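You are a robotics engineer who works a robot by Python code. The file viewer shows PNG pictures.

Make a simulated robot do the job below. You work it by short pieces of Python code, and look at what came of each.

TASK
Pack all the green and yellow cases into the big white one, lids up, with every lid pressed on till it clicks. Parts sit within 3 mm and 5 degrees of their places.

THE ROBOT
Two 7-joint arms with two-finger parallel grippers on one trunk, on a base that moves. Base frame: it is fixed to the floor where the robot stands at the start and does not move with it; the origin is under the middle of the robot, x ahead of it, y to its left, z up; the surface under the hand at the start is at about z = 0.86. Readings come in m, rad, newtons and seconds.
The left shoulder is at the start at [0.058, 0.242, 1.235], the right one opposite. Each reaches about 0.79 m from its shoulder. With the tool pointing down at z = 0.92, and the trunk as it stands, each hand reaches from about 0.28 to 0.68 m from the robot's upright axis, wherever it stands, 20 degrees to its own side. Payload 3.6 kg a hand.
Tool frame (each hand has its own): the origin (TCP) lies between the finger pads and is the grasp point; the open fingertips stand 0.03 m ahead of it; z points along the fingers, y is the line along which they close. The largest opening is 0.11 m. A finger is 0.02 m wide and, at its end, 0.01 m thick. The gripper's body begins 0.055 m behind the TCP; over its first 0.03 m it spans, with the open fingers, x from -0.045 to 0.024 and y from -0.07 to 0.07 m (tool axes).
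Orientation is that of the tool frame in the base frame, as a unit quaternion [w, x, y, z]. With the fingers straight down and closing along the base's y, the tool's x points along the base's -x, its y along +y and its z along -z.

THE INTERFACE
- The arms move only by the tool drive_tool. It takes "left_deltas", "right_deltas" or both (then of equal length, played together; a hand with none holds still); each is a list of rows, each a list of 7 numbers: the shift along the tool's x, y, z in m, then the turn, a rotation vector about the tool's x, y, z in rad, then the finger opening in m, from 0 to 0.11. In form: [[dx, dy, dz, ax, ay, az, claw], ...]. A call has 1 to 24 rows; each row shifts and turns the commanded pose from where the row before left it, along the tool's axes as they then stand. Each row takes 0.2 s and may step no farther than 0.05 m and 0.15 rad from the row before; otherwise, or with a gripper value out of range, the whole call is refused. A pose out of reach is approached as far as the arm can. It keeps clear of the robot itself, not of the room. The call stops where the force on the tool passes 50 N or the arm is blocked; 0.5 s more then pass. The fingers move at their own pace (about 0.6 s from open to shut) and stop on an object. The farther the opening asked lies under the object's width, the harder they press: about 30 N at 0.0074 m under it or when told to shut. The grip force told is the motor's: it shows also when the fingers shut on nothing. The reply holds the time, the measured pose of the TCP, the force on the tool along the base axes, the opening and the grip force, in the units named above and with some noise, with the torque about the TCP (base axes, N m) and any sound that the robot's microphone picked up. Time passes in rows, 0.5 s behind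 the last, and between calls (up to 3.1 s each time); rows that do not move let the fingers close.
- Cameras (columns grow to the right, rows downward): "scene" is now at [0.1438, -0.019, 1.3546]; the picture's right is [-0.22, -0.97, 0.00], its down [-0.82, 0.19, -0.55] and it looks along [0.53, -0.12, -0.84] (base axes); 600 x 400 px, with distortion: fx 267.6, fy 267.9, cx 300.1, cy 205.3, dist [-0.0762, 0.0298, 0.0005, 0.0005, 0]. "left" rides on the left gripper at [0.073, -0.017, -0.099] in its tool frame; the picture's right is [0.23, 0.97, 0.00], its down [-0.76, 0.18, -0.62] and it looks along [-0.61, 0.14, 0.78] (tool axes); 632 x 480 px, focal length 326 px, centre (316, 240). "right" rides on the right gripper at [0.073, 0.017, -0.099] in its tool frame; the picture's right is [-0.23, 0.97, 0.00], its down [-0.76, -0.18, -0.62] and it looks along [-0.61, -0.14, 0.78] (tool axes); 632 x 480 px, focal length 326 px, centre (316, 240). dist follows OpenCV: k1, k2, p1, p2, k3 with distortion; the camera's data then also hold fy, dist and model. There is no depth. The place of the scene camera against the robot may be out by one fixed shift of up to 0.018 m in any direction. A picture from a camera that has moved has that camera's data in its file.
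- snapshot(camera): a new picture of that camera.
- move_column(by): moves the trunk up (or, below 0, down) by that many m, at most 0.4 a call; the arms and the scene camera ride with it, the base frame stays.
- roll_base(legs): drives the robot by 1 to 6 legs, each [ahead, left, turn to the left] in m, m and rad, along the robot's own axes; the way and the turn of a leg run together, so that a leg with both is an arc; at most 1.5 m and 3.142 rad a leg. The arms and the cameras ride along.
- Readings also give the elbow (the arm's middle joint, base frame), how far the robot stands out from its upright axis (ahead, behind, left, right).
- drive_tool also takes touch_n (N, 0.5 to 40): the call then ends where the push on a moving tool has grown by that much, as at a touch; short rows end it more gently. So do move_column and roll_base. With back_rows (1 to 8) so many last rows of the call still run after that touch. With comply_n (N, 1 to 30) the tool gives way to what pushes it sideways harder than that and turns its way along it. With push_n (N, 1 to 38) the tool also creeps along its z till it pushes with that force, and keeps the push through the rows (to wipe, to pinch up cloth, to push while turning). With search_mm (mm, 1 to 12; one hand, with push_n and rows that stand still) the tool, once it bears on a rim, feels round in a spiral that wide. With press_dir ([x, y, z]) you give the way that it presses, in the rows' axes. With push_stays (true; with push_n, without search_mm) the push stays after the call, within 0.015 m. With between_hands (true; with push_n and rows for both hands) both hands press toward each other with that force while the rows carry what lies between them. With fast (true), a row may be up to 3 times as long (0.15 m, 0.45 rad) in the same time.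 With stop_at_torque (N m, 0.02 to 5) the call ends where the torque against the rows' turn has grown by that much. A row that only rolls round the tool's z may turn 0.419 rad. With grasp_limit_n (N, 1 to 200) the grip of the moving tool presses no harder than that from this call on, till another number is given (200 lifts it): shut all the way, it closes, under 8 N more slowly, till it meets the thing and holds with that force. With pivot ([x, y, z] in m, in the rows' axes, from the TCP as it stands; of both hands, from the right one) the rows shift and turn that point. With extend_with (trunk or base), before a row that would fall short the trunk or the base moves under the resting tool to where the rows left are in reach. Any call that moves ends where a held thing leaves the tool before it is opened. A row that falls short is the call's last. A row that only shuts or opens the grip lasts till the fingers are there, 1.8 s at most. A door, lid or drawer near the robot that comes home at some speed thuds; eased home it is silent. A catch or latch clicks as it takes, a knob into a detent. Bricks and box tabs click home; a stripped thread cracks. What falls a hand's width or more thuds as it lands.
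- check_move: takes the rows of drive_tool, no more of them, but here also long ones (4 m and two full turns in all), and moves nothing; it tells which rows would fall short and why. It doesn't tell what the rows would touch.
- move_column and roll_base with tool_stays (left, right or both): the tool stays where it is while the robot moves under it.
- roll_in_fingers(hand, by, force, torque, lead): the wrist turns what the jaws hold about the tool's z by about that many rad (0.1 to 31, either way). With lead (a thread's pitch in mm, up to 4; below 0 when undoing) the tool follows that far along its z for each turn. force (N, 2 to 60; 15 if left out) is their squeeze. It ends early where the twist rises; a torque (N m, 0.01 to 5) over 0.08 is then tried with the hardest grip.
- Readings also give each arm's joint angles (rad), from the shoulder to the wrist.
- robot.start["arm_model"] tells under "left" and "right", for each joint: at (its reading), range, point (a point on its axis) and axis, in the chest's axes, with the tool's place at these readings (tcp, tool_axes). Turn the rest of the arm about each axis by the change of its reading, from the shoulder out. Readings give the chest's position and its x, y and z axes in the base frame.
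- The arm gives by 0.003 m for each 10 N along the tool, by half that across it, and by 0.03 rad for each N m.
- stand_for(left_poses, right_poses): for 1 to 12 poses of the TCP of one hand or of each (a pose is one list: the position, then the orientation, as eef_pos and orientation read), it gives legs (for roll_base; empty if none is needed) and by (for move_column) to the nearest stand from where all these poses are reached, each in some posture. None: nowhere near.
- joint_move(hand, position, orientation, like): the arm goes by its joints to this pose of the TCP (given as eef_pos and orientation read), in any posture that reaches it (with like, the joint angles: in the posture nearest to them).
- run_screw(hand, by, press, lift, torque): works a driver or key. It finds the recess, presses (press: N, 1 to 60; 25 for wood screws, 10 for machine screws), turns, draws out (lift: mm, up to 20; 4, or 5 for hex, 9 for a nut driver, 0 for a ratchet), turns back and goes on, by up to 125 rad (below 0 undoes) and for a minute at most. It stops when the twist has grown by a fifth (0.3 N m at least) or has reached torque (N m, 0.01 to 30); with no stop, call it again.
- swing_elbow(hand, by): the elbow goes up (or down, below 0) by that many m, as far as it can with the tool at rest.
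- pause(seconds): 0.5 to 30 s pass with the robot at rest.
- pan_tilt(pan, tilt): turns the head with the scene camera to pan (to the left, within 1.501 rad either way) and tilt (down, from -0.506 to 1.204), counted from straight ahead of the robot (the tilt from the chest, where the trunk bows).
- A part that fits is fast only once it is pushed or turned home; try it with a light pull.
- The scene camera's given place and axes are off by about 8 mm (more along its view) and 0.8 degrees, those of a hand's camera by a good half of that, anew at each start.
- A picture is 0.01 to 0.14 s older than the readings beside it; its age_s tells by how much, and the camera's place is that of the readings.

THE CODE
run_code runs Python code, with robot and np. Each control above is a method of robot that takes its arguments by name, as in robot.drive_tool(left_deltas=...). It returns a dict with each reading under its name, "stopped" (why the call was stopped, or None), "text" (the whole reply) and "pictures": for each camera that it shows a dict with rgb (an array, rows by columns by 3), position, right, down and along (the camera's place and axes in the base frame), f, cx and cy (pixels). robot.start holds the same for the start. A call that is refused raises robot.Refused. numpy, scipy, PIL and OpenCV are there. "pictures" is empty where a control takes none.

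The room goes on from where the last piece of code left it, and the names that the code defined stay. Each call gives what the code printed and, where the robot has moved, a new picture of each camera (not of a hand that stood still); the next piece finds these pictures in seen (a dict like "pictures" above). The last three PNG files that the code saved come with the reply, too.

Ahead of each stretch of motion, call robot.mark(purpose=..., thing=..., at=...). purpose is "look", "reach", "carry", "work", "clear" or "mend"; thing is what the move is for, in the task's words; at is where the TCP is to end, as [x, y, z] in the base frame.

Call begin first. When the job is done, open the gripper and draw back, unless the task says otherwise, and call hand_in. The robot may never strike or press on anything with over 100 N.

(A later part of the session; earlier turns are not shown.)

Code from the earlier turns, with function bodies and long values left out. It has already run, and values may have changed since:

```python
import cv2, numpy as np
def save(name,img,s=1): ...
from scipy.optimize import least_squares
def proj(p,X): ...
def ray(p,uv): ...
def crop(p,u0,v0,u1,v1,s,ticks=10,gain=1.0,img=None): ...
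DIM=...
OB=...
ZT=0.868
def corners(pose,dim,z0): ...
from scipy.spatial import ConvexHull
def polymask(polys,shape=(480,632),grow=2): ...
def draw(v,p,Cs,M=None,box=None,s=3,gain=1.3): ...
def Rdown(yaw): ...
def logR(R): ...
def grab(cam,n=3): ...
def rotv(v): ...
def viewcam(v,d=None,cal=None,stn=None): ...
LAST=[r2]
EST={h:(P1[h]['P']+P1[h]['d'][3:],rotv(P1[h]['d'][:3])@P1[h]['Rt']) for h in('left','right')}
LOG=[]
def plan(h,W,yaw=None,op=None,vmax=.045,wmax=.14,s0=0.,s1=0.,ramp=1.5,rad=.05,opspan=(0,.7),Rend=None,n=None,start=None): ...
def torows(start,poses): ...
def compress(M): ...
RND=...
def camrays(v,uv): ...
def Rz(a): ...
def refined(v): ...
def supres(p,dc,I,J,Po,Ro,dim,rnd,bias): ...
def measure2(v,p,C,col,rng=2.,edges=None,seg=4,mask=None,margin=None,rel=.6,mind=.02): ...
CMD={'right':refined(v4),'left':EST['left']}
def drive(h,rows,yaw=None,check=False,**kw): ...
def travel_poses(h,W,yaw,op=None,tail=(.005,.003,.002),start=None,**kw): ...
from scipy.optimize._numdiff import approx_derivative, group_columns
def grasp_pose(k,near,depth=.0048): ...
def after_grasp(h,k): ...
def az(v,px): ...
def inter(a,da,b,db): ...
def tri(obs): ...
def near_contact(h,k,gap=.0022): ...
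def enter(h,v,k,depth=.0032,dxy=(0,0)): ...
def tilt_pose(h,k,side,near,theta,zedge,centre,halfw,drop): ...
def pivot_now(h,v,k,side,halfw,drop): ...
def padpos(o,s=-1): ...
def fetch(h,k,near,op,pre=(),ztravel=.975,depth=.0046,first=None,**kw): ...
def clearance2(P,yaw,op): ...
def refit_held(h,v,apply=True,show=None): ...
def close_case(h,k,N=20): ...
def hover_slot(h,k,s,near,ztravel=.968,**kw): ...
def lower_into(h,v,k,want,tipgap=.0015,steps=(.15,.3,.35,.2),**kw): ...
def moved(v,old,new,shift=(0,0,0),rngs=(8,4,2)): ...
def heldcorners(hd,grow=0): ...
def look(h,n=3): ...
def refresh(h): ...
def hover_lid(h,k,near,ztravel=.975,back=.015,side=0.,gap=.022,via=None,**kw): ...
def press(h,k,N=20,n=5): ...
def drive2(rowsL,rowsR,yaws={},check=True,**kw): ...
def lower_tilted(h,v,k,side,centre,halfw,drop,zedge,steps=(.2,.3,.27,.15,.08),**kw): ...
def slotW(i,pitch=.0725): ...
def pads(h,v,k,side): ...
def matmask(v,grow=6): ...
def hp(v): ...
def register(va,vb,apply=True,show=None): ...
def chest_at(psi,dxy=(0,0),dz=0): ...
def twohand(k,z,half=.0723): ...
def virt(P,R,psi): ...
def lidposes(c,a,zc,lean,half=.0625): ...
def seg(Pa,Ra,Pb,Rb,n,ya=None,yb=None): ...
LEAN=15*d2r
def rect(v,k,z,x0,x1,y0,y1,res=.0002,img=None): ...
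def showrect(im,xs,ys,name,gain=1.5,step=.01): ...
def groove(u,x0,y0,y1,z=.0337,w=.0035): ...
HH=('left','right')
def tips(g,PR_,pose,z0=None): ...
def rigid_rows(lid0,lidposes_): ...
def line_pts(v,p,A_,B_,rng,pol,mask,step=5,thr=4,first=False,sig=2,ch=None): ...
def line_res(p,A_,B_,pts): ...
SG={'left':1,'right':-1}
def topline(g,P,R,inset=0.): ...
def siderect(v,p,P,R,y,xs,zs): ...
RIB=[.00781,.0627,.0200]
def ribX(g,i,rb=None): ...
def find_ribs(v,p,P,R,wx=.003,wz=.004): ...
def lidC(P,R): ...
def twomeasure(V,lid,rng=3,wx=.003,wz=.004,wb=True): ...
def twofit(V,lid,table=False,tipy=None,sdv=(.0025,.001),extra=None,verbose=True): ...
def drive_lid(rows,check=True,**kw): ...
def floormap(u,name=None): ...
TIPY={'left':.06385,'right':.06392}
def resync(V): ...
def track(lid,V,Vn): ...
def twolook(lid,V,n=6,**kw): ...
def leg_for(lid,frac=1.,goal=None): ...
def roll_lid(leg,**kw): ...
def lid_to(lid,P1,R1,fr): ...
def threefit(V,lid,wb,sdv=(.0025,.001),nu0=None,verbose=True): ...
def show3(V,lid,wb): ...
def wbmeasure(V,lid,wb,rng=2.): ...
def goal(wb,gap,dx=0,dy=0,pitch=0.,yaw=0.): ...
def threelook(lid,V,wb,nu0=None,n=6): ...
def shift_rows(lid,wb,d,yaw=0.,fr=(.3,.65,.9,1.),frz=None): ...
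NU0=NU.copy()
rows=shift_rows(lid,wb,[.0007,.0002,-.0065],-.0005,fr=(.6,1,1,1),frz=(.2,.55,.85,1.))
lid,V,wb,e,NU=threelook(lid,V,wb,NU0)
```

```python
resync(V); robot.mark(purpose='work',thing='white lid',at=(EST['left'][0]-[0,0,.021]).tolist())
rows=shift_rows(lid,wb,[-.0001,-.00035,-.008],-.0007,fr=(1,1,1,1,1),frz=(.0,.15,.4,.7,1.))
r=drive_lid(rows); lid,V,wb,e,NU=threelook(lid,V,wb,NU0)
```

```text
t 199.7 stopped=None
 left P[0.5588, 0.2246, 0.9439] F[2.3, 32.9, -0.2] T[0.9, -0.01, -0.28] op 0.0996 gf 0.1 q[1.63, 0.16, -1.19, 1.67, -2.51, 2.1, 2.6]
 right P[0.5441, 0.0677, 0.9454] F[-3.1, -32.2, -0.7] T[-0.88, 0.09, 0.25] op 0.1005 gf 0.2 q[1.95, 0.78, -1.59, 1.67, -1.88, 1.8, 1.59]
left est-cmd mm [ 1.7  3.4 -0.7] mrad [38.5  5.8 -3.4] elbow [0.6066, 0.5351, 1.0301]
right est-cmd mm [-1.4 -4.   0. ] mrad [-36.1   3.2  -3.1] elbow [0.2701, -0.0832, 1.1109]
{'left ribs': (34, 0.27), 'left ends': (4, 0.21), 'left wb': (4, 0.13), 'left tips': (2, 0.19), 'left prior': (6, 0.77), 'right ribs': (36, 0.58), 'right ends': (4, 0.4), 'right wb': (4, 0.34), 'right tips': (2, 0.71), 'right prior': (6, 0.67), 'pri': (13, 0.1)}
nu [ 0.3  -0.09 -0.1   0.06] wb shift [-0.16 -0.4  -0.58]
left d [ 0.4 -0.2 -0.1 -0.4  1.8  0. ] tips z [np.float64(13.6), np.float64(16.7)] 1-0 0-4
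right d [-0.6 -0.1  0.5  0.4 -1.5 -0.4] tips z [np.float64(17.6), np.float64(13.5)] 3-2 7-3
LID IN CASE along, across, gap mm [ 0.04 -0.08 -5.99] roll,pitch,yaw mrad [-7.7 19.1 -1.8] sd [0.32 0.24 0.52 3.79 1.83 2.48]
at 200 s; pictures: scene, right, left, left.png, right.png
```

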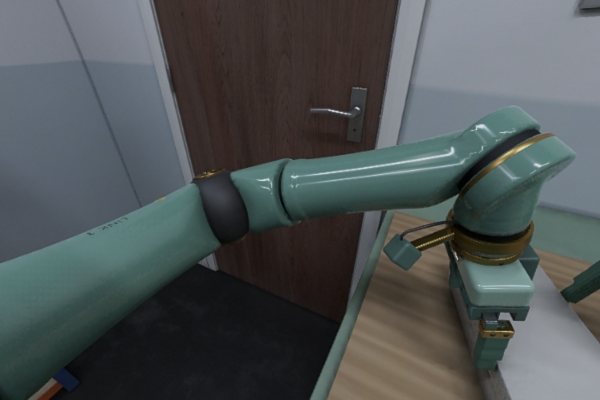

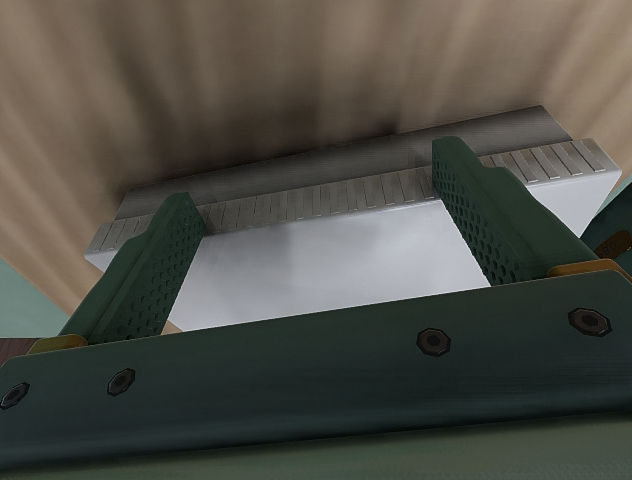

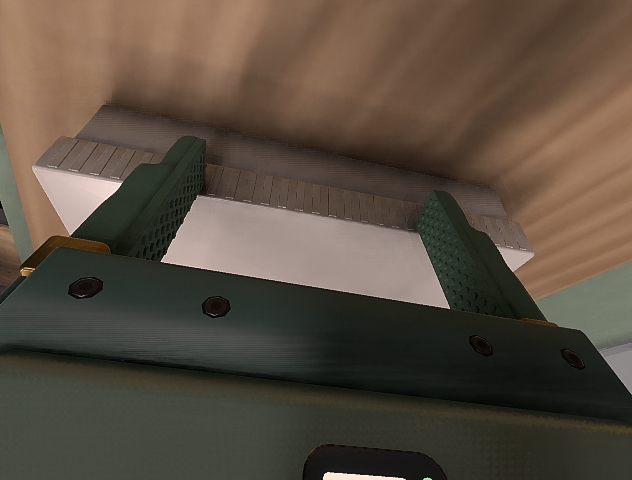

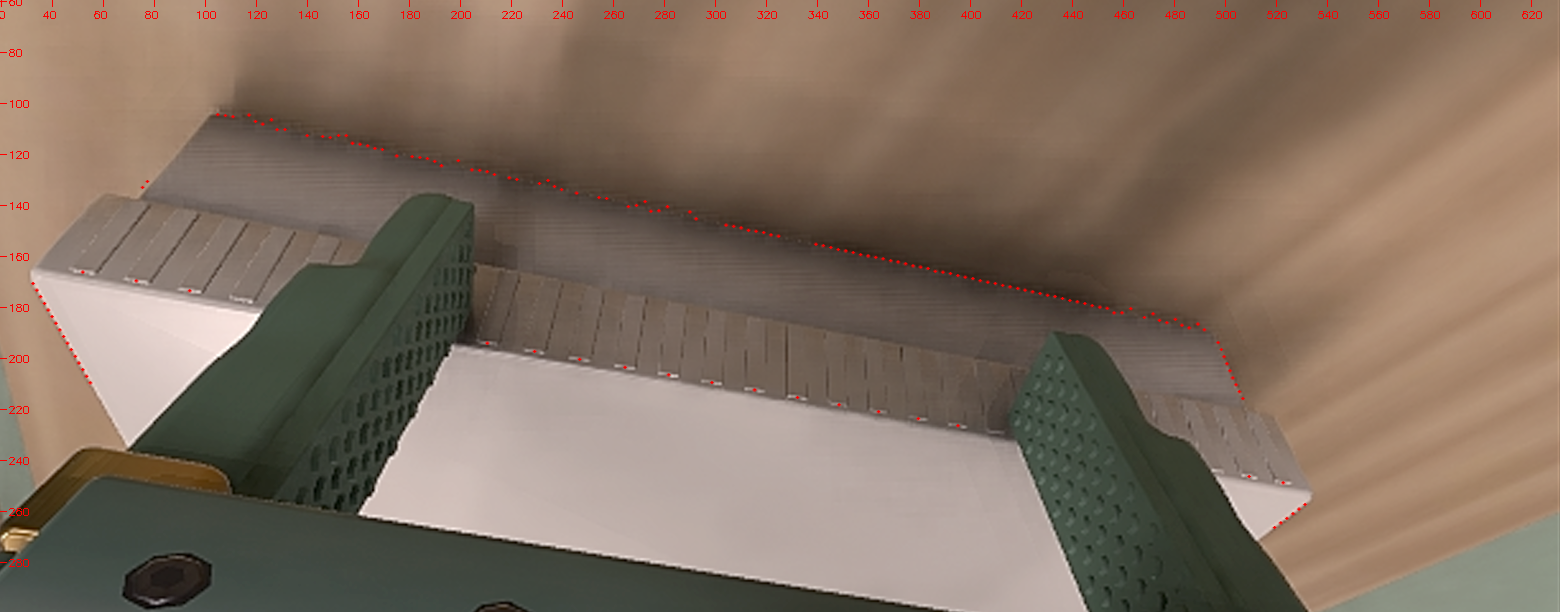

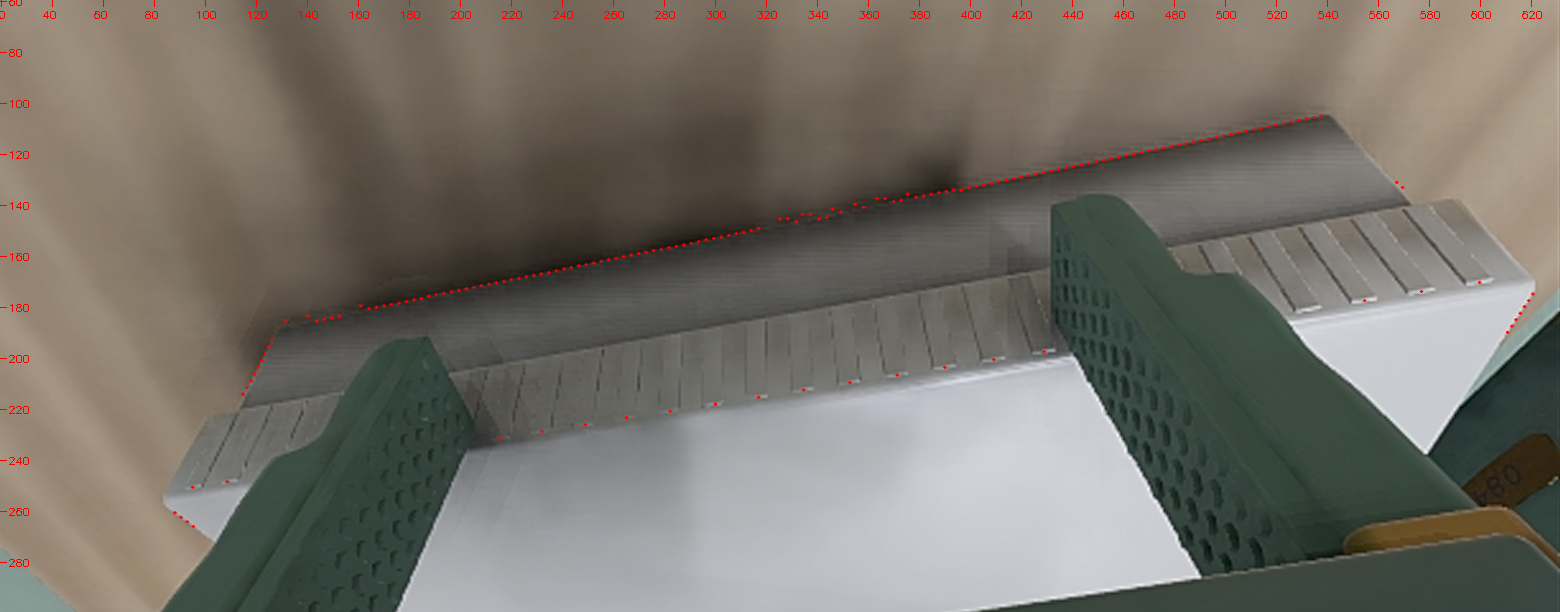

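```python
resync(V)
rows=shift_rows(lid,wb,[0,0,-.0155],0.,fr=(1,)*6,frz=(.15,.38,.6,.78,.9,1.))
r=drive_lid(rows); lid,V,wb,e,NU=threelook(lid,V,wb,NU0)
```

```text
t 201.2 stopped=None
 left P[0.5574, 0.2246, 0.9285] F[3.3, 32.4, 0.4] T[0.86, -0.09, -0.22] op 0.0996 gf 0.1 q[1.6, 0.16, -1.2, 1.68, -2.52, 2.07, 2.61]
 right P[0.5435, 0.0677, 0.9319] F[-3.3, -30.6, 0.7] T[-0.82, 0.05, 0.24] op 0.1005 gf 0.0 q[1.92, 0.78, -1.59, 1.68, -1.88, 1.78, 1.6]
left est-cmd mm [-0.5  3.8  0.3] mrad [38.3  3.4 -0.2] elbow [0.6048, 0.5404, 1.0211]
right est-cmd mm [-1.4 -3.4  1.9] mrad [-33.3   3.1  -3. ] elbow [0.27, -0.0813, 1.1044]
{'left ribs': (34, 0.42), 'left ends': (4, 0.2), 'left wb': (4, 0.17), 'left tips': (2, 0.07), 'left prior': (6, 0.73), 'right ribs': (34, 0.48), 'right ends': (4, 0.3), 'right wb': (4, 0.17), 'right tips': (2, 0.41), 'right prior': (6, 0.62), 'pri': (13, 0.1)}
nu [ 0.3  -0.09 -0.11 -0.04] wb shift [-0.52 -0.4  -0.24]
left d [ 0.4  0.9  0.4 -0.1  1.5  0.9] tips z [np.float64(10.7), np.float64(11.7)] 1-0 0-4
right d [-1.1 -1.1 -0.2  0.3 -1.2 -0.6] tips z [np.float64(13.1), np.float64(11.0)] 3-2 7-3
LID IN CASE along, across, gap mm [ -0.04  -0.28 -17.09] roll,pitch,yaw mrad [-0.7  0.   0.3] sd [0.32 0.25 0.53 4.51 1.89 2.46]
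at 201 s; pictures: scene, right, left, left.png, right.png
```

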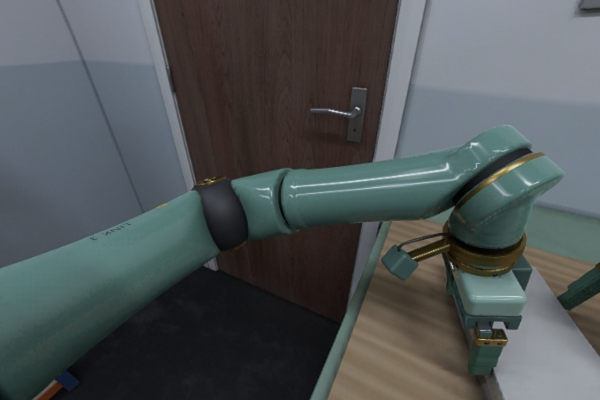

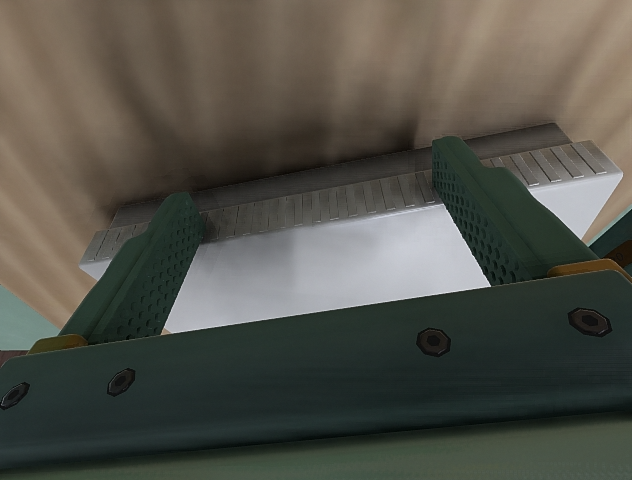

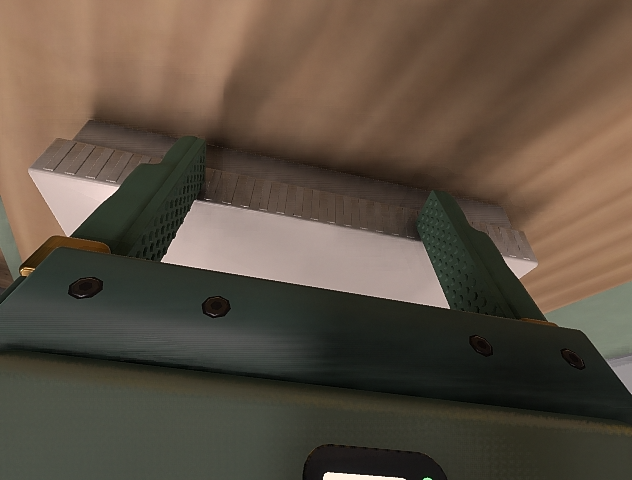

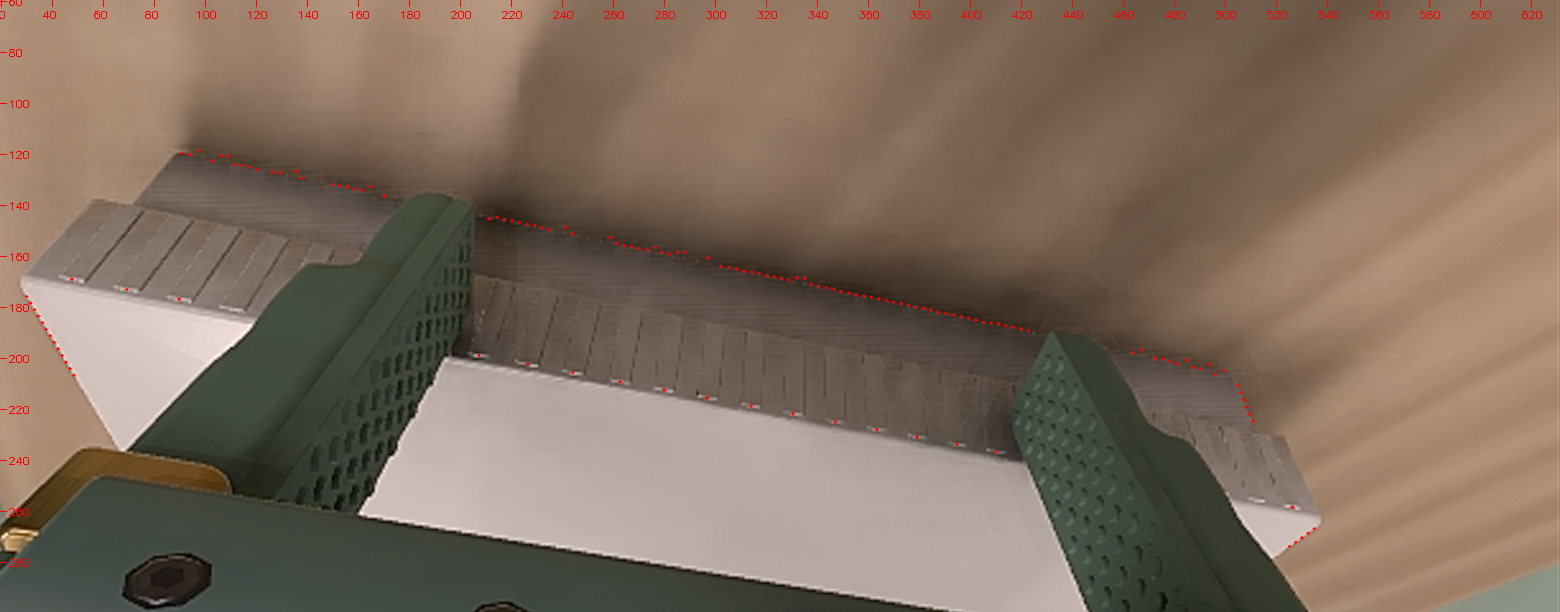

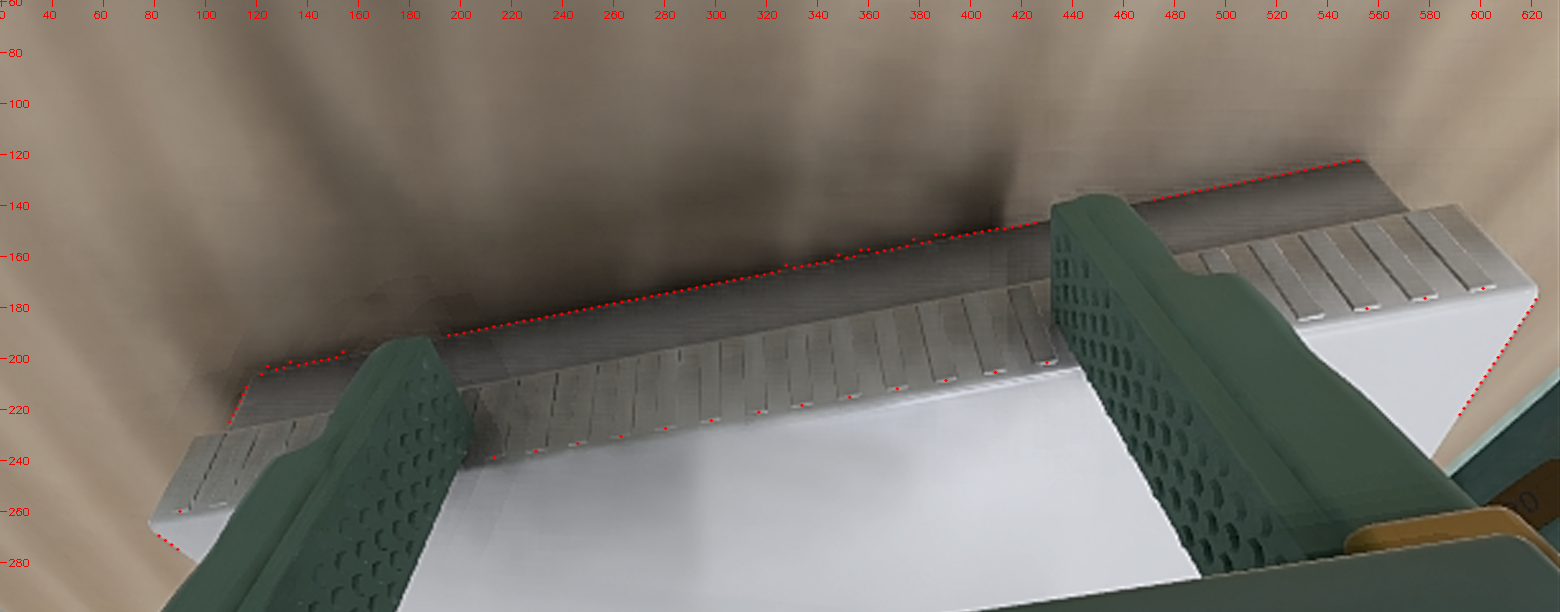

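```python
resync(V); LIDREST=(lid,wb.copy(),e.copy()); Q=Rz(wb[2])[0]; nrm=Q[:,1]; ztop=lid[0][2]+DIM['WL'][2]; print(ztop)
Pp=np.r_[wb[:2],ztop+.03+.008]; yP=wb[2]+1.5*np.pi
pre={g:[(CMD[g][0]+SG[g]*nrm*d_,CMD[g][1],.10) for d_ in(.005,.0115)] for g in HH}
P=pre['left'][-1][0]
pl,_=travel_poses('left',[[P[0],P[1],Pp[2]+.012],[Pp[0],Pp[1],Pp[2]+.012],Pp],yP,.10,start=pre['left'][-1][:2],s0=.025,s1=.008,rad=.012,vmax=.028,tail=(.003,))
P=pre['right'][-1][0]; Pk=P-nrm*.13-Q[:,0]*.04+[0,0,.085]
pr,_=plan('right',[P-nrm*.01+[0,0,.03],Pk],None,.10,start=pre['right'][-1][:2],Rend=CMD['right'][1],vmax=.04,rad=.02)
pl=pre['left']+pl; pr=pre['right']+pr; pr+= [pr[-1]]*(len(pl)-len(pr))
print(np.round([np.r_[a_[0],b_[0],np.linalg.norm(a_[0]-b_[0]),(a_[0]+a_[1]@[.0098,0,.03])[2]-ztop] for a_,b_ in zip(pl,pr)],3))
rows={'left':torows(CMD['left'],pl),'right':torows(CMD['right'],pr)}
print(robot.check_move(left_deltas=rows['left'],right_deltas=rows['right'])['text'])
```

```text
0.9128211456068356
[[ 0.558  0.226  0.929  0.543  0.066  0.93   0.161 -0.015]
 [ 0.558  0.232  0.929  0.543  0.059  0.93   0.174 -0.015]
 [ 0.558  0.232  0.937  0.542  0.056  0.941  0.177 -0.007]
 [ 0.558  0.228  0.961  0.536  0.037  0.966  0.192  0.016]
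 [ 0.556  0.201  0.963  0.522  0.004  0.982  0.201  0.019]
 [ 0.553  0.173  0.963  0.507 -0.03   0.998  0.211  0.019]
 [ 0.551  0.149  0.961  0.495 -0.057  1.011  0.219  0.018]
 [ 0.551  0.146  0.954  0.491 -0.067  1.015  0.229  0.011]
 [ 0.551  0.146  0.951  0.491 -0.067  1.015  0.23   0.008]]
every row is in reach
at 201 s; pictures: scene
```

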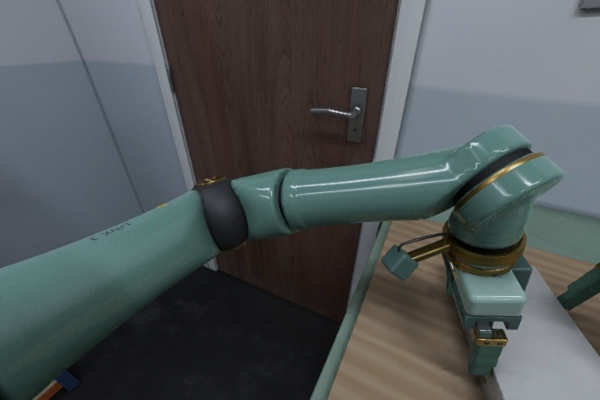

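```python
robot.mark(purpose='reach',thing='white lid',at=(Pp-[0,0,.008]).tolist())
r=drive_lid(rows,check=False)
OB['WL3']=[wb[0],wb[1],wb[2]]
V={g:look(g,6) for g in HH}
for g in HH:
    V[g]['d']=np.zeros(6); save(g+'.png',draw(V[g],viewcam(V[g]),[lidC(*lid),corners(wb,DIM['WB'],ZT)],None,(0,0,632,340),2.4))
```

```text
t 203.4 stopped=None
 left P[0.5525, 0.1426, 0.9519] F[0.1, 0.4, 0.7] T[-0.01, -0.01, 0.0] op 0.0996 gf 0.0 q[1.84, -0.25, -1.36, 1.02, -2.43, 2.18, 2.37]
 right P[0.4909, -0.0603, 1.0133] F[-0.6, -0.6, 0.2] T[0.02, 0.03, -0.01] op 0.1005 gf 0.0 q[2.15, 0.99, -1.67, 1.48, -1.88, 2.09, 1.08]
left est-cmd mm [ 1.5 -3.   1.1] mrad [ 1.5  1.3 -1. ] elbow [0.5464, 0.4246, 1.0935]
right est-cmd mm [ 0.4  6.2 -2. ] mrad [ 0.7  1.5 -2.7] elbow [0.1998, -0.1017, 1.1416]
at 203 s; pictures: scene, right, left, left.png, right.png
```

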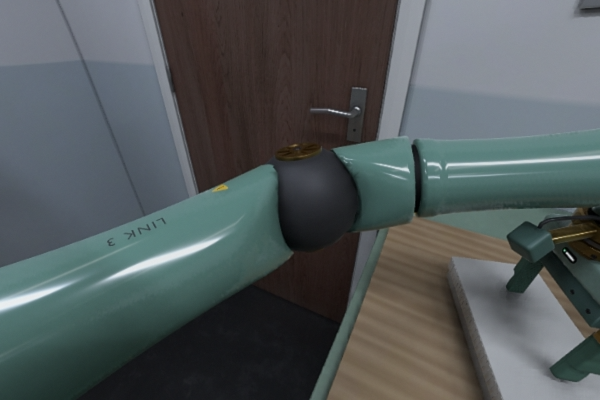

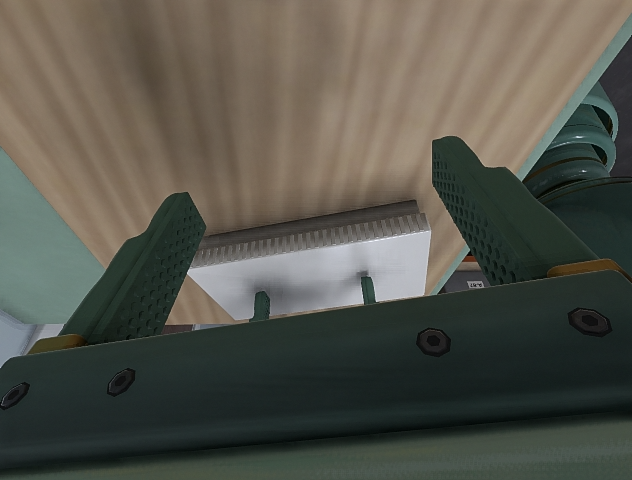

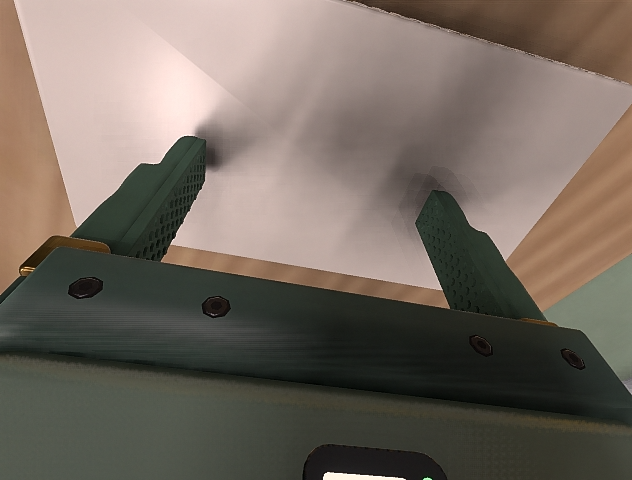

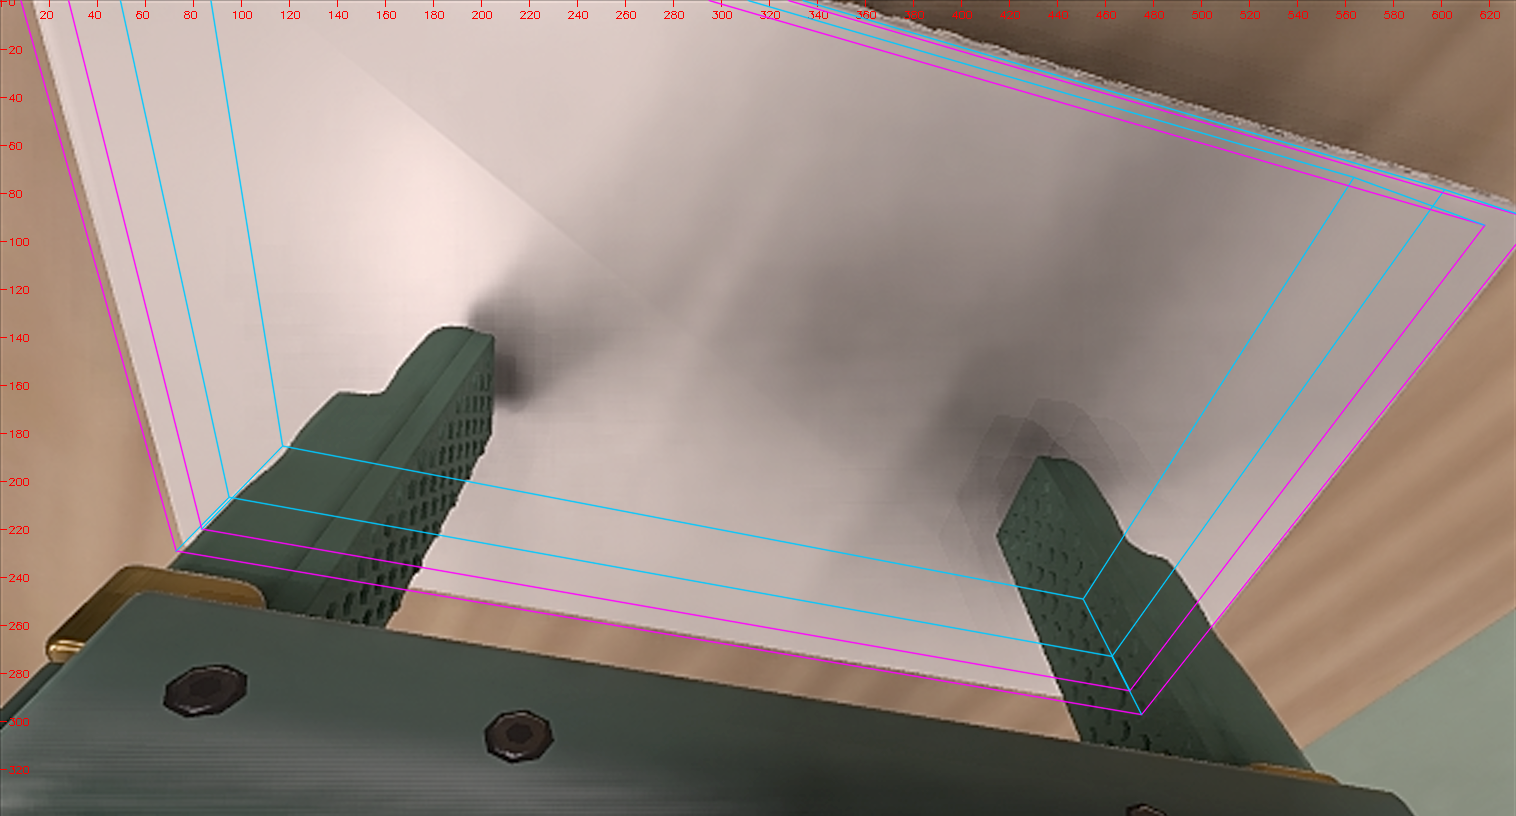

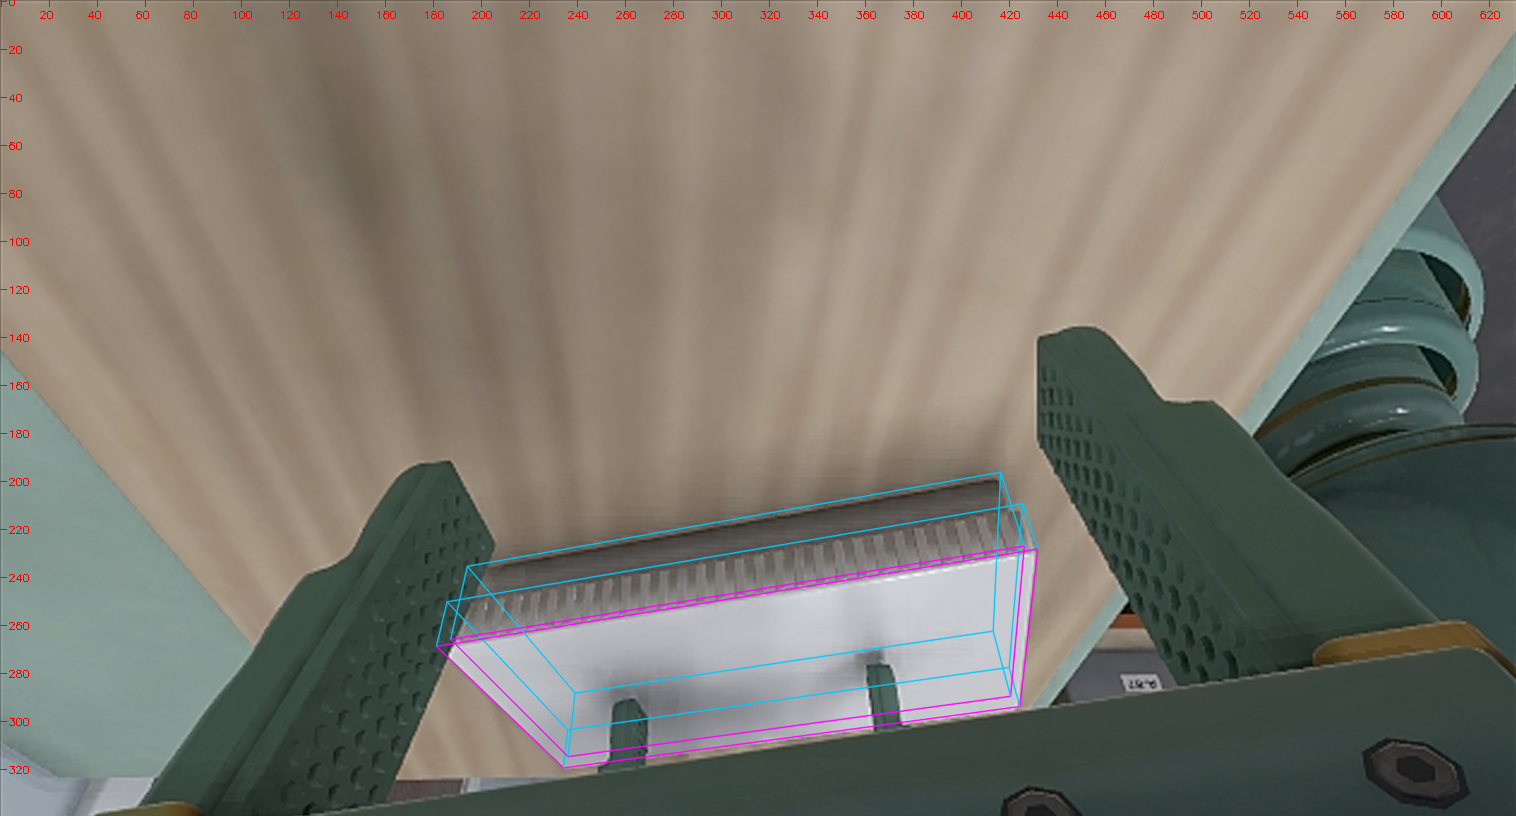

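```python
h='left'; VPRE=dict(V); print('t',LAST[0]['t'],LAST[0]['left_eef_pos'])
robot.mark(purpose='work',thing='white lid',at=[wb[0],wb[1],ztop+.028])
CMD[h]=(EST[h][0],CMD[h][1])
r=drive(h,[[.0035,-.0005,0,0,0,0,.10]]+[[0,0,0,0,0,0,.10]]*6,push_n=30)
V={g:look(g,6) for g in HH}
save('a.png',np.concatenate([crop(VPRE['right'],180,185,440,290,5),crop(V['right'],180,185,440,290,5)],0))
```

```text
t 203.4 [0.5525, 0.1426, 0.9519]
t 205.0 stopped=None
 left P[0.5516, 0.1452, 0.944] F[4.5, -3.5, 30.6] T[0.1, 0.16, -0.07] op 0.0995 gf 0.0 q[1.82, -0.23, -1.36, 1.04, -2.44, 2.16, 2.39]
  >> left_mean force: [3.28, -2.66, 21.79]
  >> heard: snap
  est-cmd mm [-0.7 -0.9 -7.9] mrad [-8.3  3.2 -1. ]
at 205 s; pictures: scene, left, a.png
```

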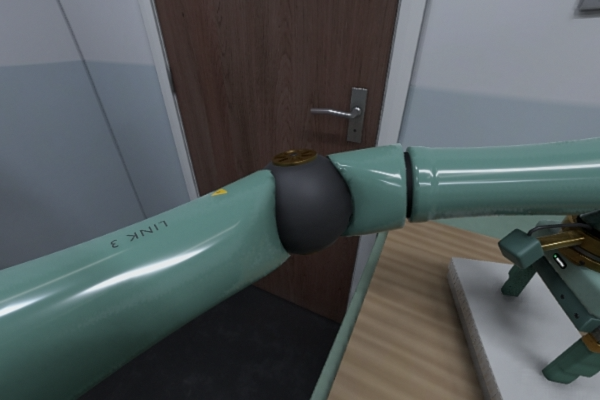

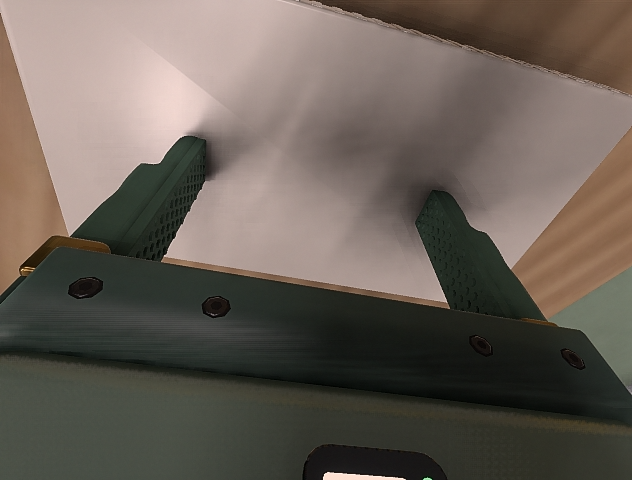

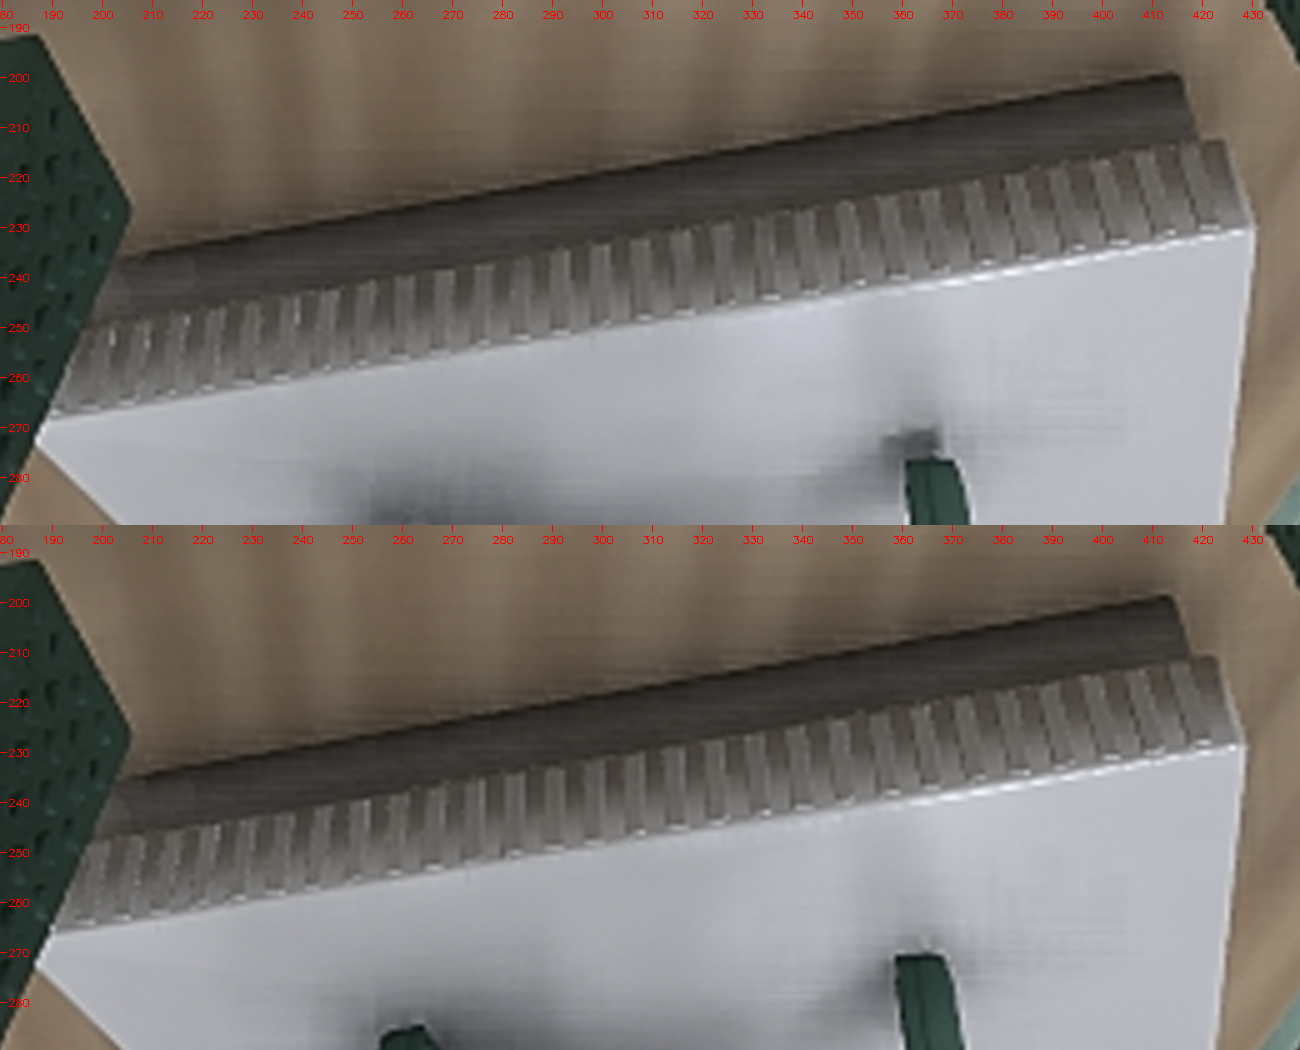

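```python
F=np.array(LAST[0]['left_contact_force']); CMD[h]=(EST[h][0]-F*[.00015,.00015,.00036],CMD[h][1]); P=CMD[h][0]
Pk=np.r_[wb[:2],0]+nrm*.20+[0,0,1.015]; Rk=Rdown(yP)@rotv(np.array([0,-LEAN,0]))
robot.mark(purpose='clear',thing='white lid',at=Pk.tolist())
poses,yaw=plan(h,[[P[0],P[1],.985],Pk],yP,.10,Rend=Rk,s0=.04,rad=.025,vmax=.04,start=CMD[h])
r=drive(h,torows(CMD[h],poses),yaw,True)
V={g:look(g,8) for g in HH}
for g in HH: V[g]['d']=np.zeros(6)
sc=grab('scene',4); save('c.png',sc['rgb'],1.6)
save('a.png',crop(V['left'],170,160,470,320,5,gain=1.3)); save('b.png',crop(V['right'],170,170,470,330,5,gain=1.3))
```

```text
t 207.1 stopped=None
 left P[0.571, 0.3469, 1.0121] F[0.1, -0.8, -0.3] T[-0.06, 0.02, 0.01] op 0.0996 gf 0.0 q[1.71, 0.5, -1.04, 2.0, -2.34, 2.25, 2.54]
  est-cmd mm [ 1.   2.2 -2.9] mrad [ 4.6 -5.6  0.3]
at 207 s; pictures: scene, left, c.png, a.png, b.png
```

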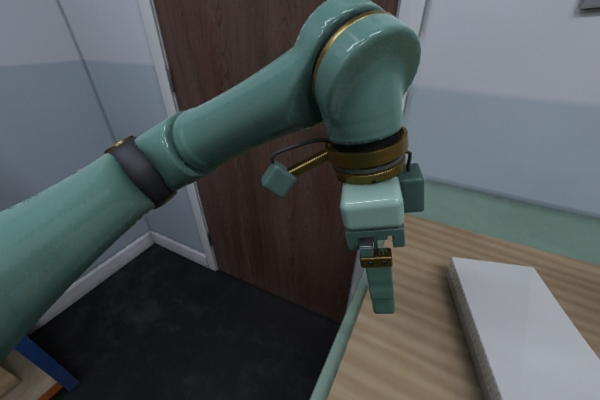

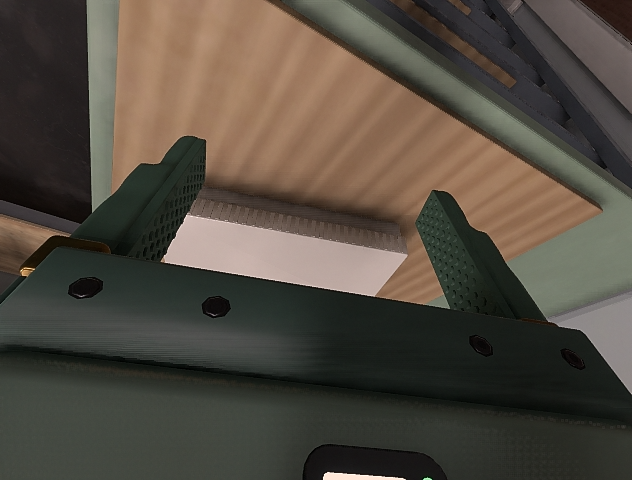

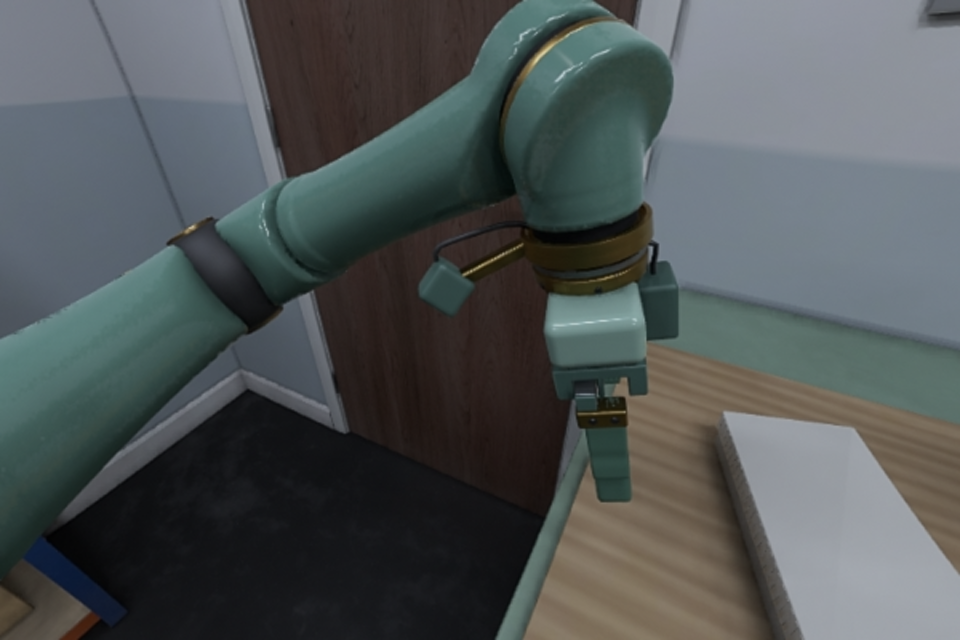

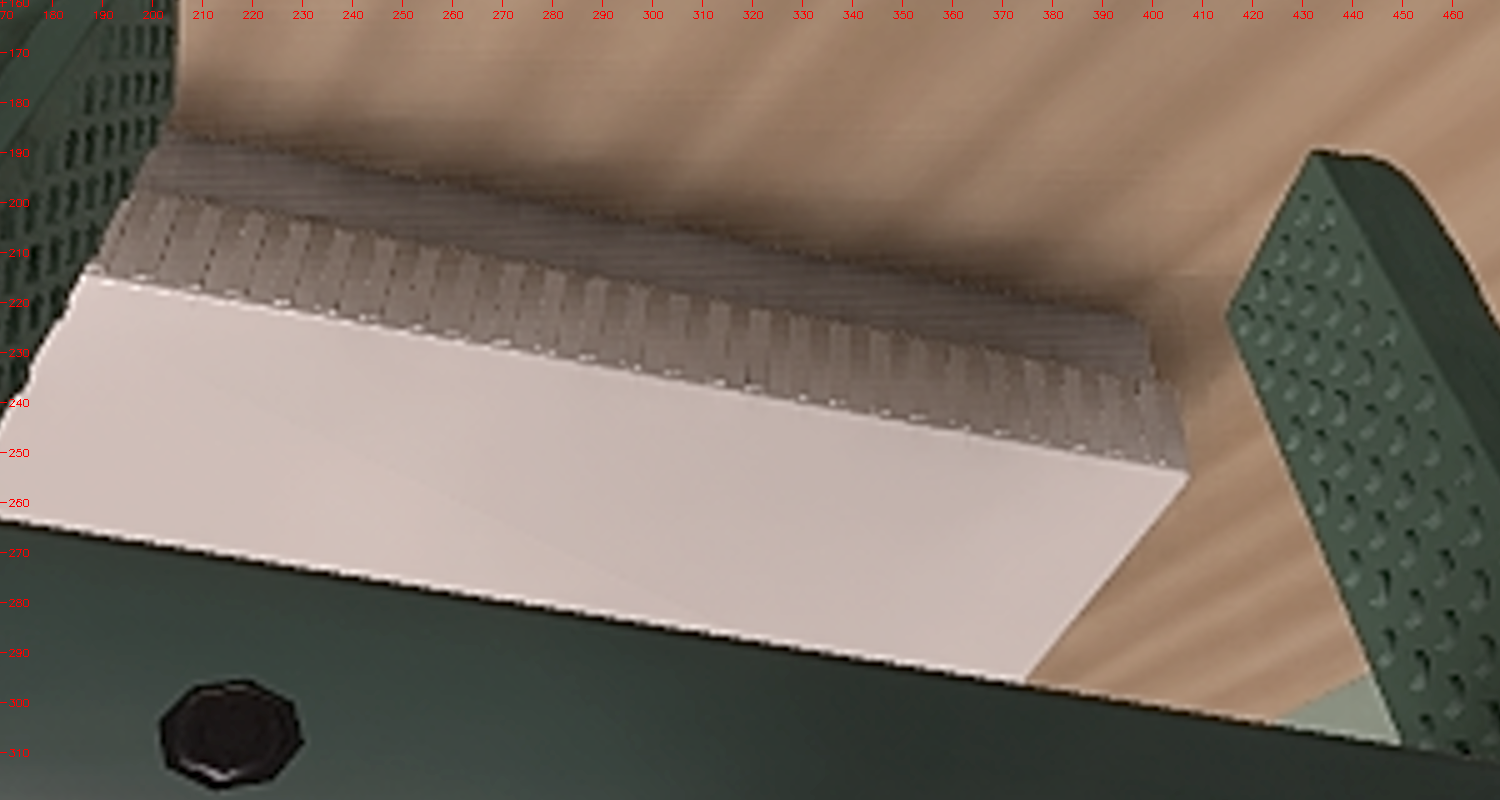

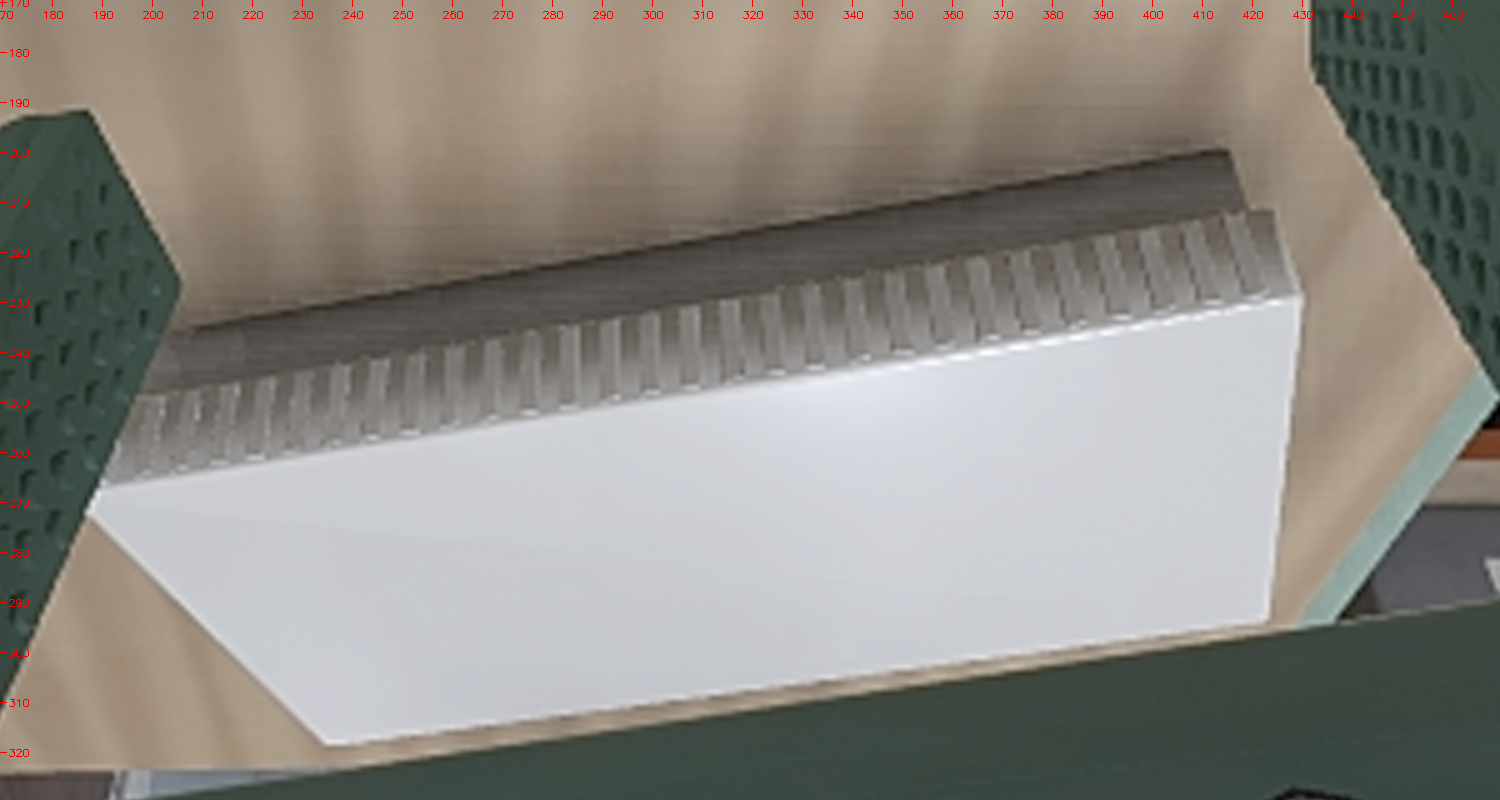

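```python
def seat(v):
    g=v['cam']; v.setdefault('d',np.zeros(6)); p=viewcam(v); Q=Rz(wb[2])[0]; c0=np.r_[wb[:2],ZT]; Pl=c0+[0,0,.0195]
    rb=find_ribs(v,p,Pl,Q,.0035,.006)
    def hit(uv,y):
        d=ray(p,uv)@Q; o=Q.T@(p['position']-c0); return o+d*((SG[g]*y-o[1])/d[:,1])[:,None]
    Xr=hit(rb[:,1:3],RIB[1]); ab=[c0+Q@[s*.105,SG[g]*.0588,.0003] for s in(-1,1)]
    pts=line_pts(v,p,*ab,5,-1,v['mask0'],thr=1.2,step=8,ch=np.array([1.,0,-1.]))
    Xb=hit(pts[:,:2],.0588)
    def fit(X):
        r_=least_squares(lambda c:(np.polyval(c,X[:,0])-X[:,2])*1000,[0,X[:,2].mean()],loss='soft_l1',f_scale=.3); return r_.x
    cr,cb=fit(Xr),fit(Xb); xs_=np.array([-.1,.1]); hgt=np.polyval(cr,xs_)-np.polyval(cb,xs_)+.0003-RIB[2]
    return len(rb),len(pts),np.round(hgt*1000,1),np.round((DIM['WB'][2]-hgt)*1000,1)
print('right before',seat(VPRE['right'])); print('right after ',seat(V['right'])); print('left after  ',seat(V['left']))
print([ (round(x['t'],1),x.get('heard')) for x in LOG if x.get('heard')])
print(LAST[0]['text'])
```

```text
right before (27, 25, array([20.5, 20.3]), array([17.2, 17.3]))
right after  (28, 25, array([19.3, 19.1]), array([18.3, 18.5]))
left after   (24, 22, array([19.7, 20.2]), array([17.9, 17.5]))
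[(16.5, 'snap'), (38.4, 'snap'), (53.1, 'snap'), (68.6, 'snap'), (87.9, 'snap'), (104.8, 'snap'), (129.0, 'snap'), (143.7, 'snap'), (160.3, 'snap'), (205.0, 'snap')]
t: 207.1
left_eef_pos: [0.571, 0.3469, 1.0121]
left_orientation: [0.088, 0.734, 0.667, -0.093]
left_contact_force: [0.1, -0.8, -0.3]
left_wrist_torque: [-0.06, 0.02, 0.01]
left_opening: 0.0996
left_finger_force: 0.0
left_joint angles: [1.707, 0.504, -1.04, 1.998, -2.337, 2.246, 2.543]
left_elbow: [0.6281, 0.6458, 1.065]
right_eef_pos: [0.4912, -0.0622, 1.0153]
right_orientation: [0.096, -0.668, 0.734, 0.076]
right_contact_force: [0.1, 0.0, -0.7]
right_wrist_torque: [0.01, 0.02, 0.02]
right_opening: 0.1005
right_finger_force: 0.0
right_joint angles: [2.15, 0.993, -1.674, 1.48, -1.876, 2.087, 1.079]
right_elbow: [0.1998, -0.1017, 1.1416]
left joints allow a turn about the tool's z of: [5.76, -0.873]
trunk travel left (down, up): [-0.201, 0.563]
robot x, y, heading: [0.1219, 0.46, -0.405]
stands out: [0.616, 0.315, 0.442, 0.553]
chest position: [0.2028, 0.4239, 1.0874]
chest axes: [[0.8901, -0.3801, -0.2515], [0.3928, 0.9196, 0.0002], [0.2313, -0.0989, 0.9678]]
head pan, tilt: [0.499, 0.621]
at 207 s; pictures: none, as the robot has not moved
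```

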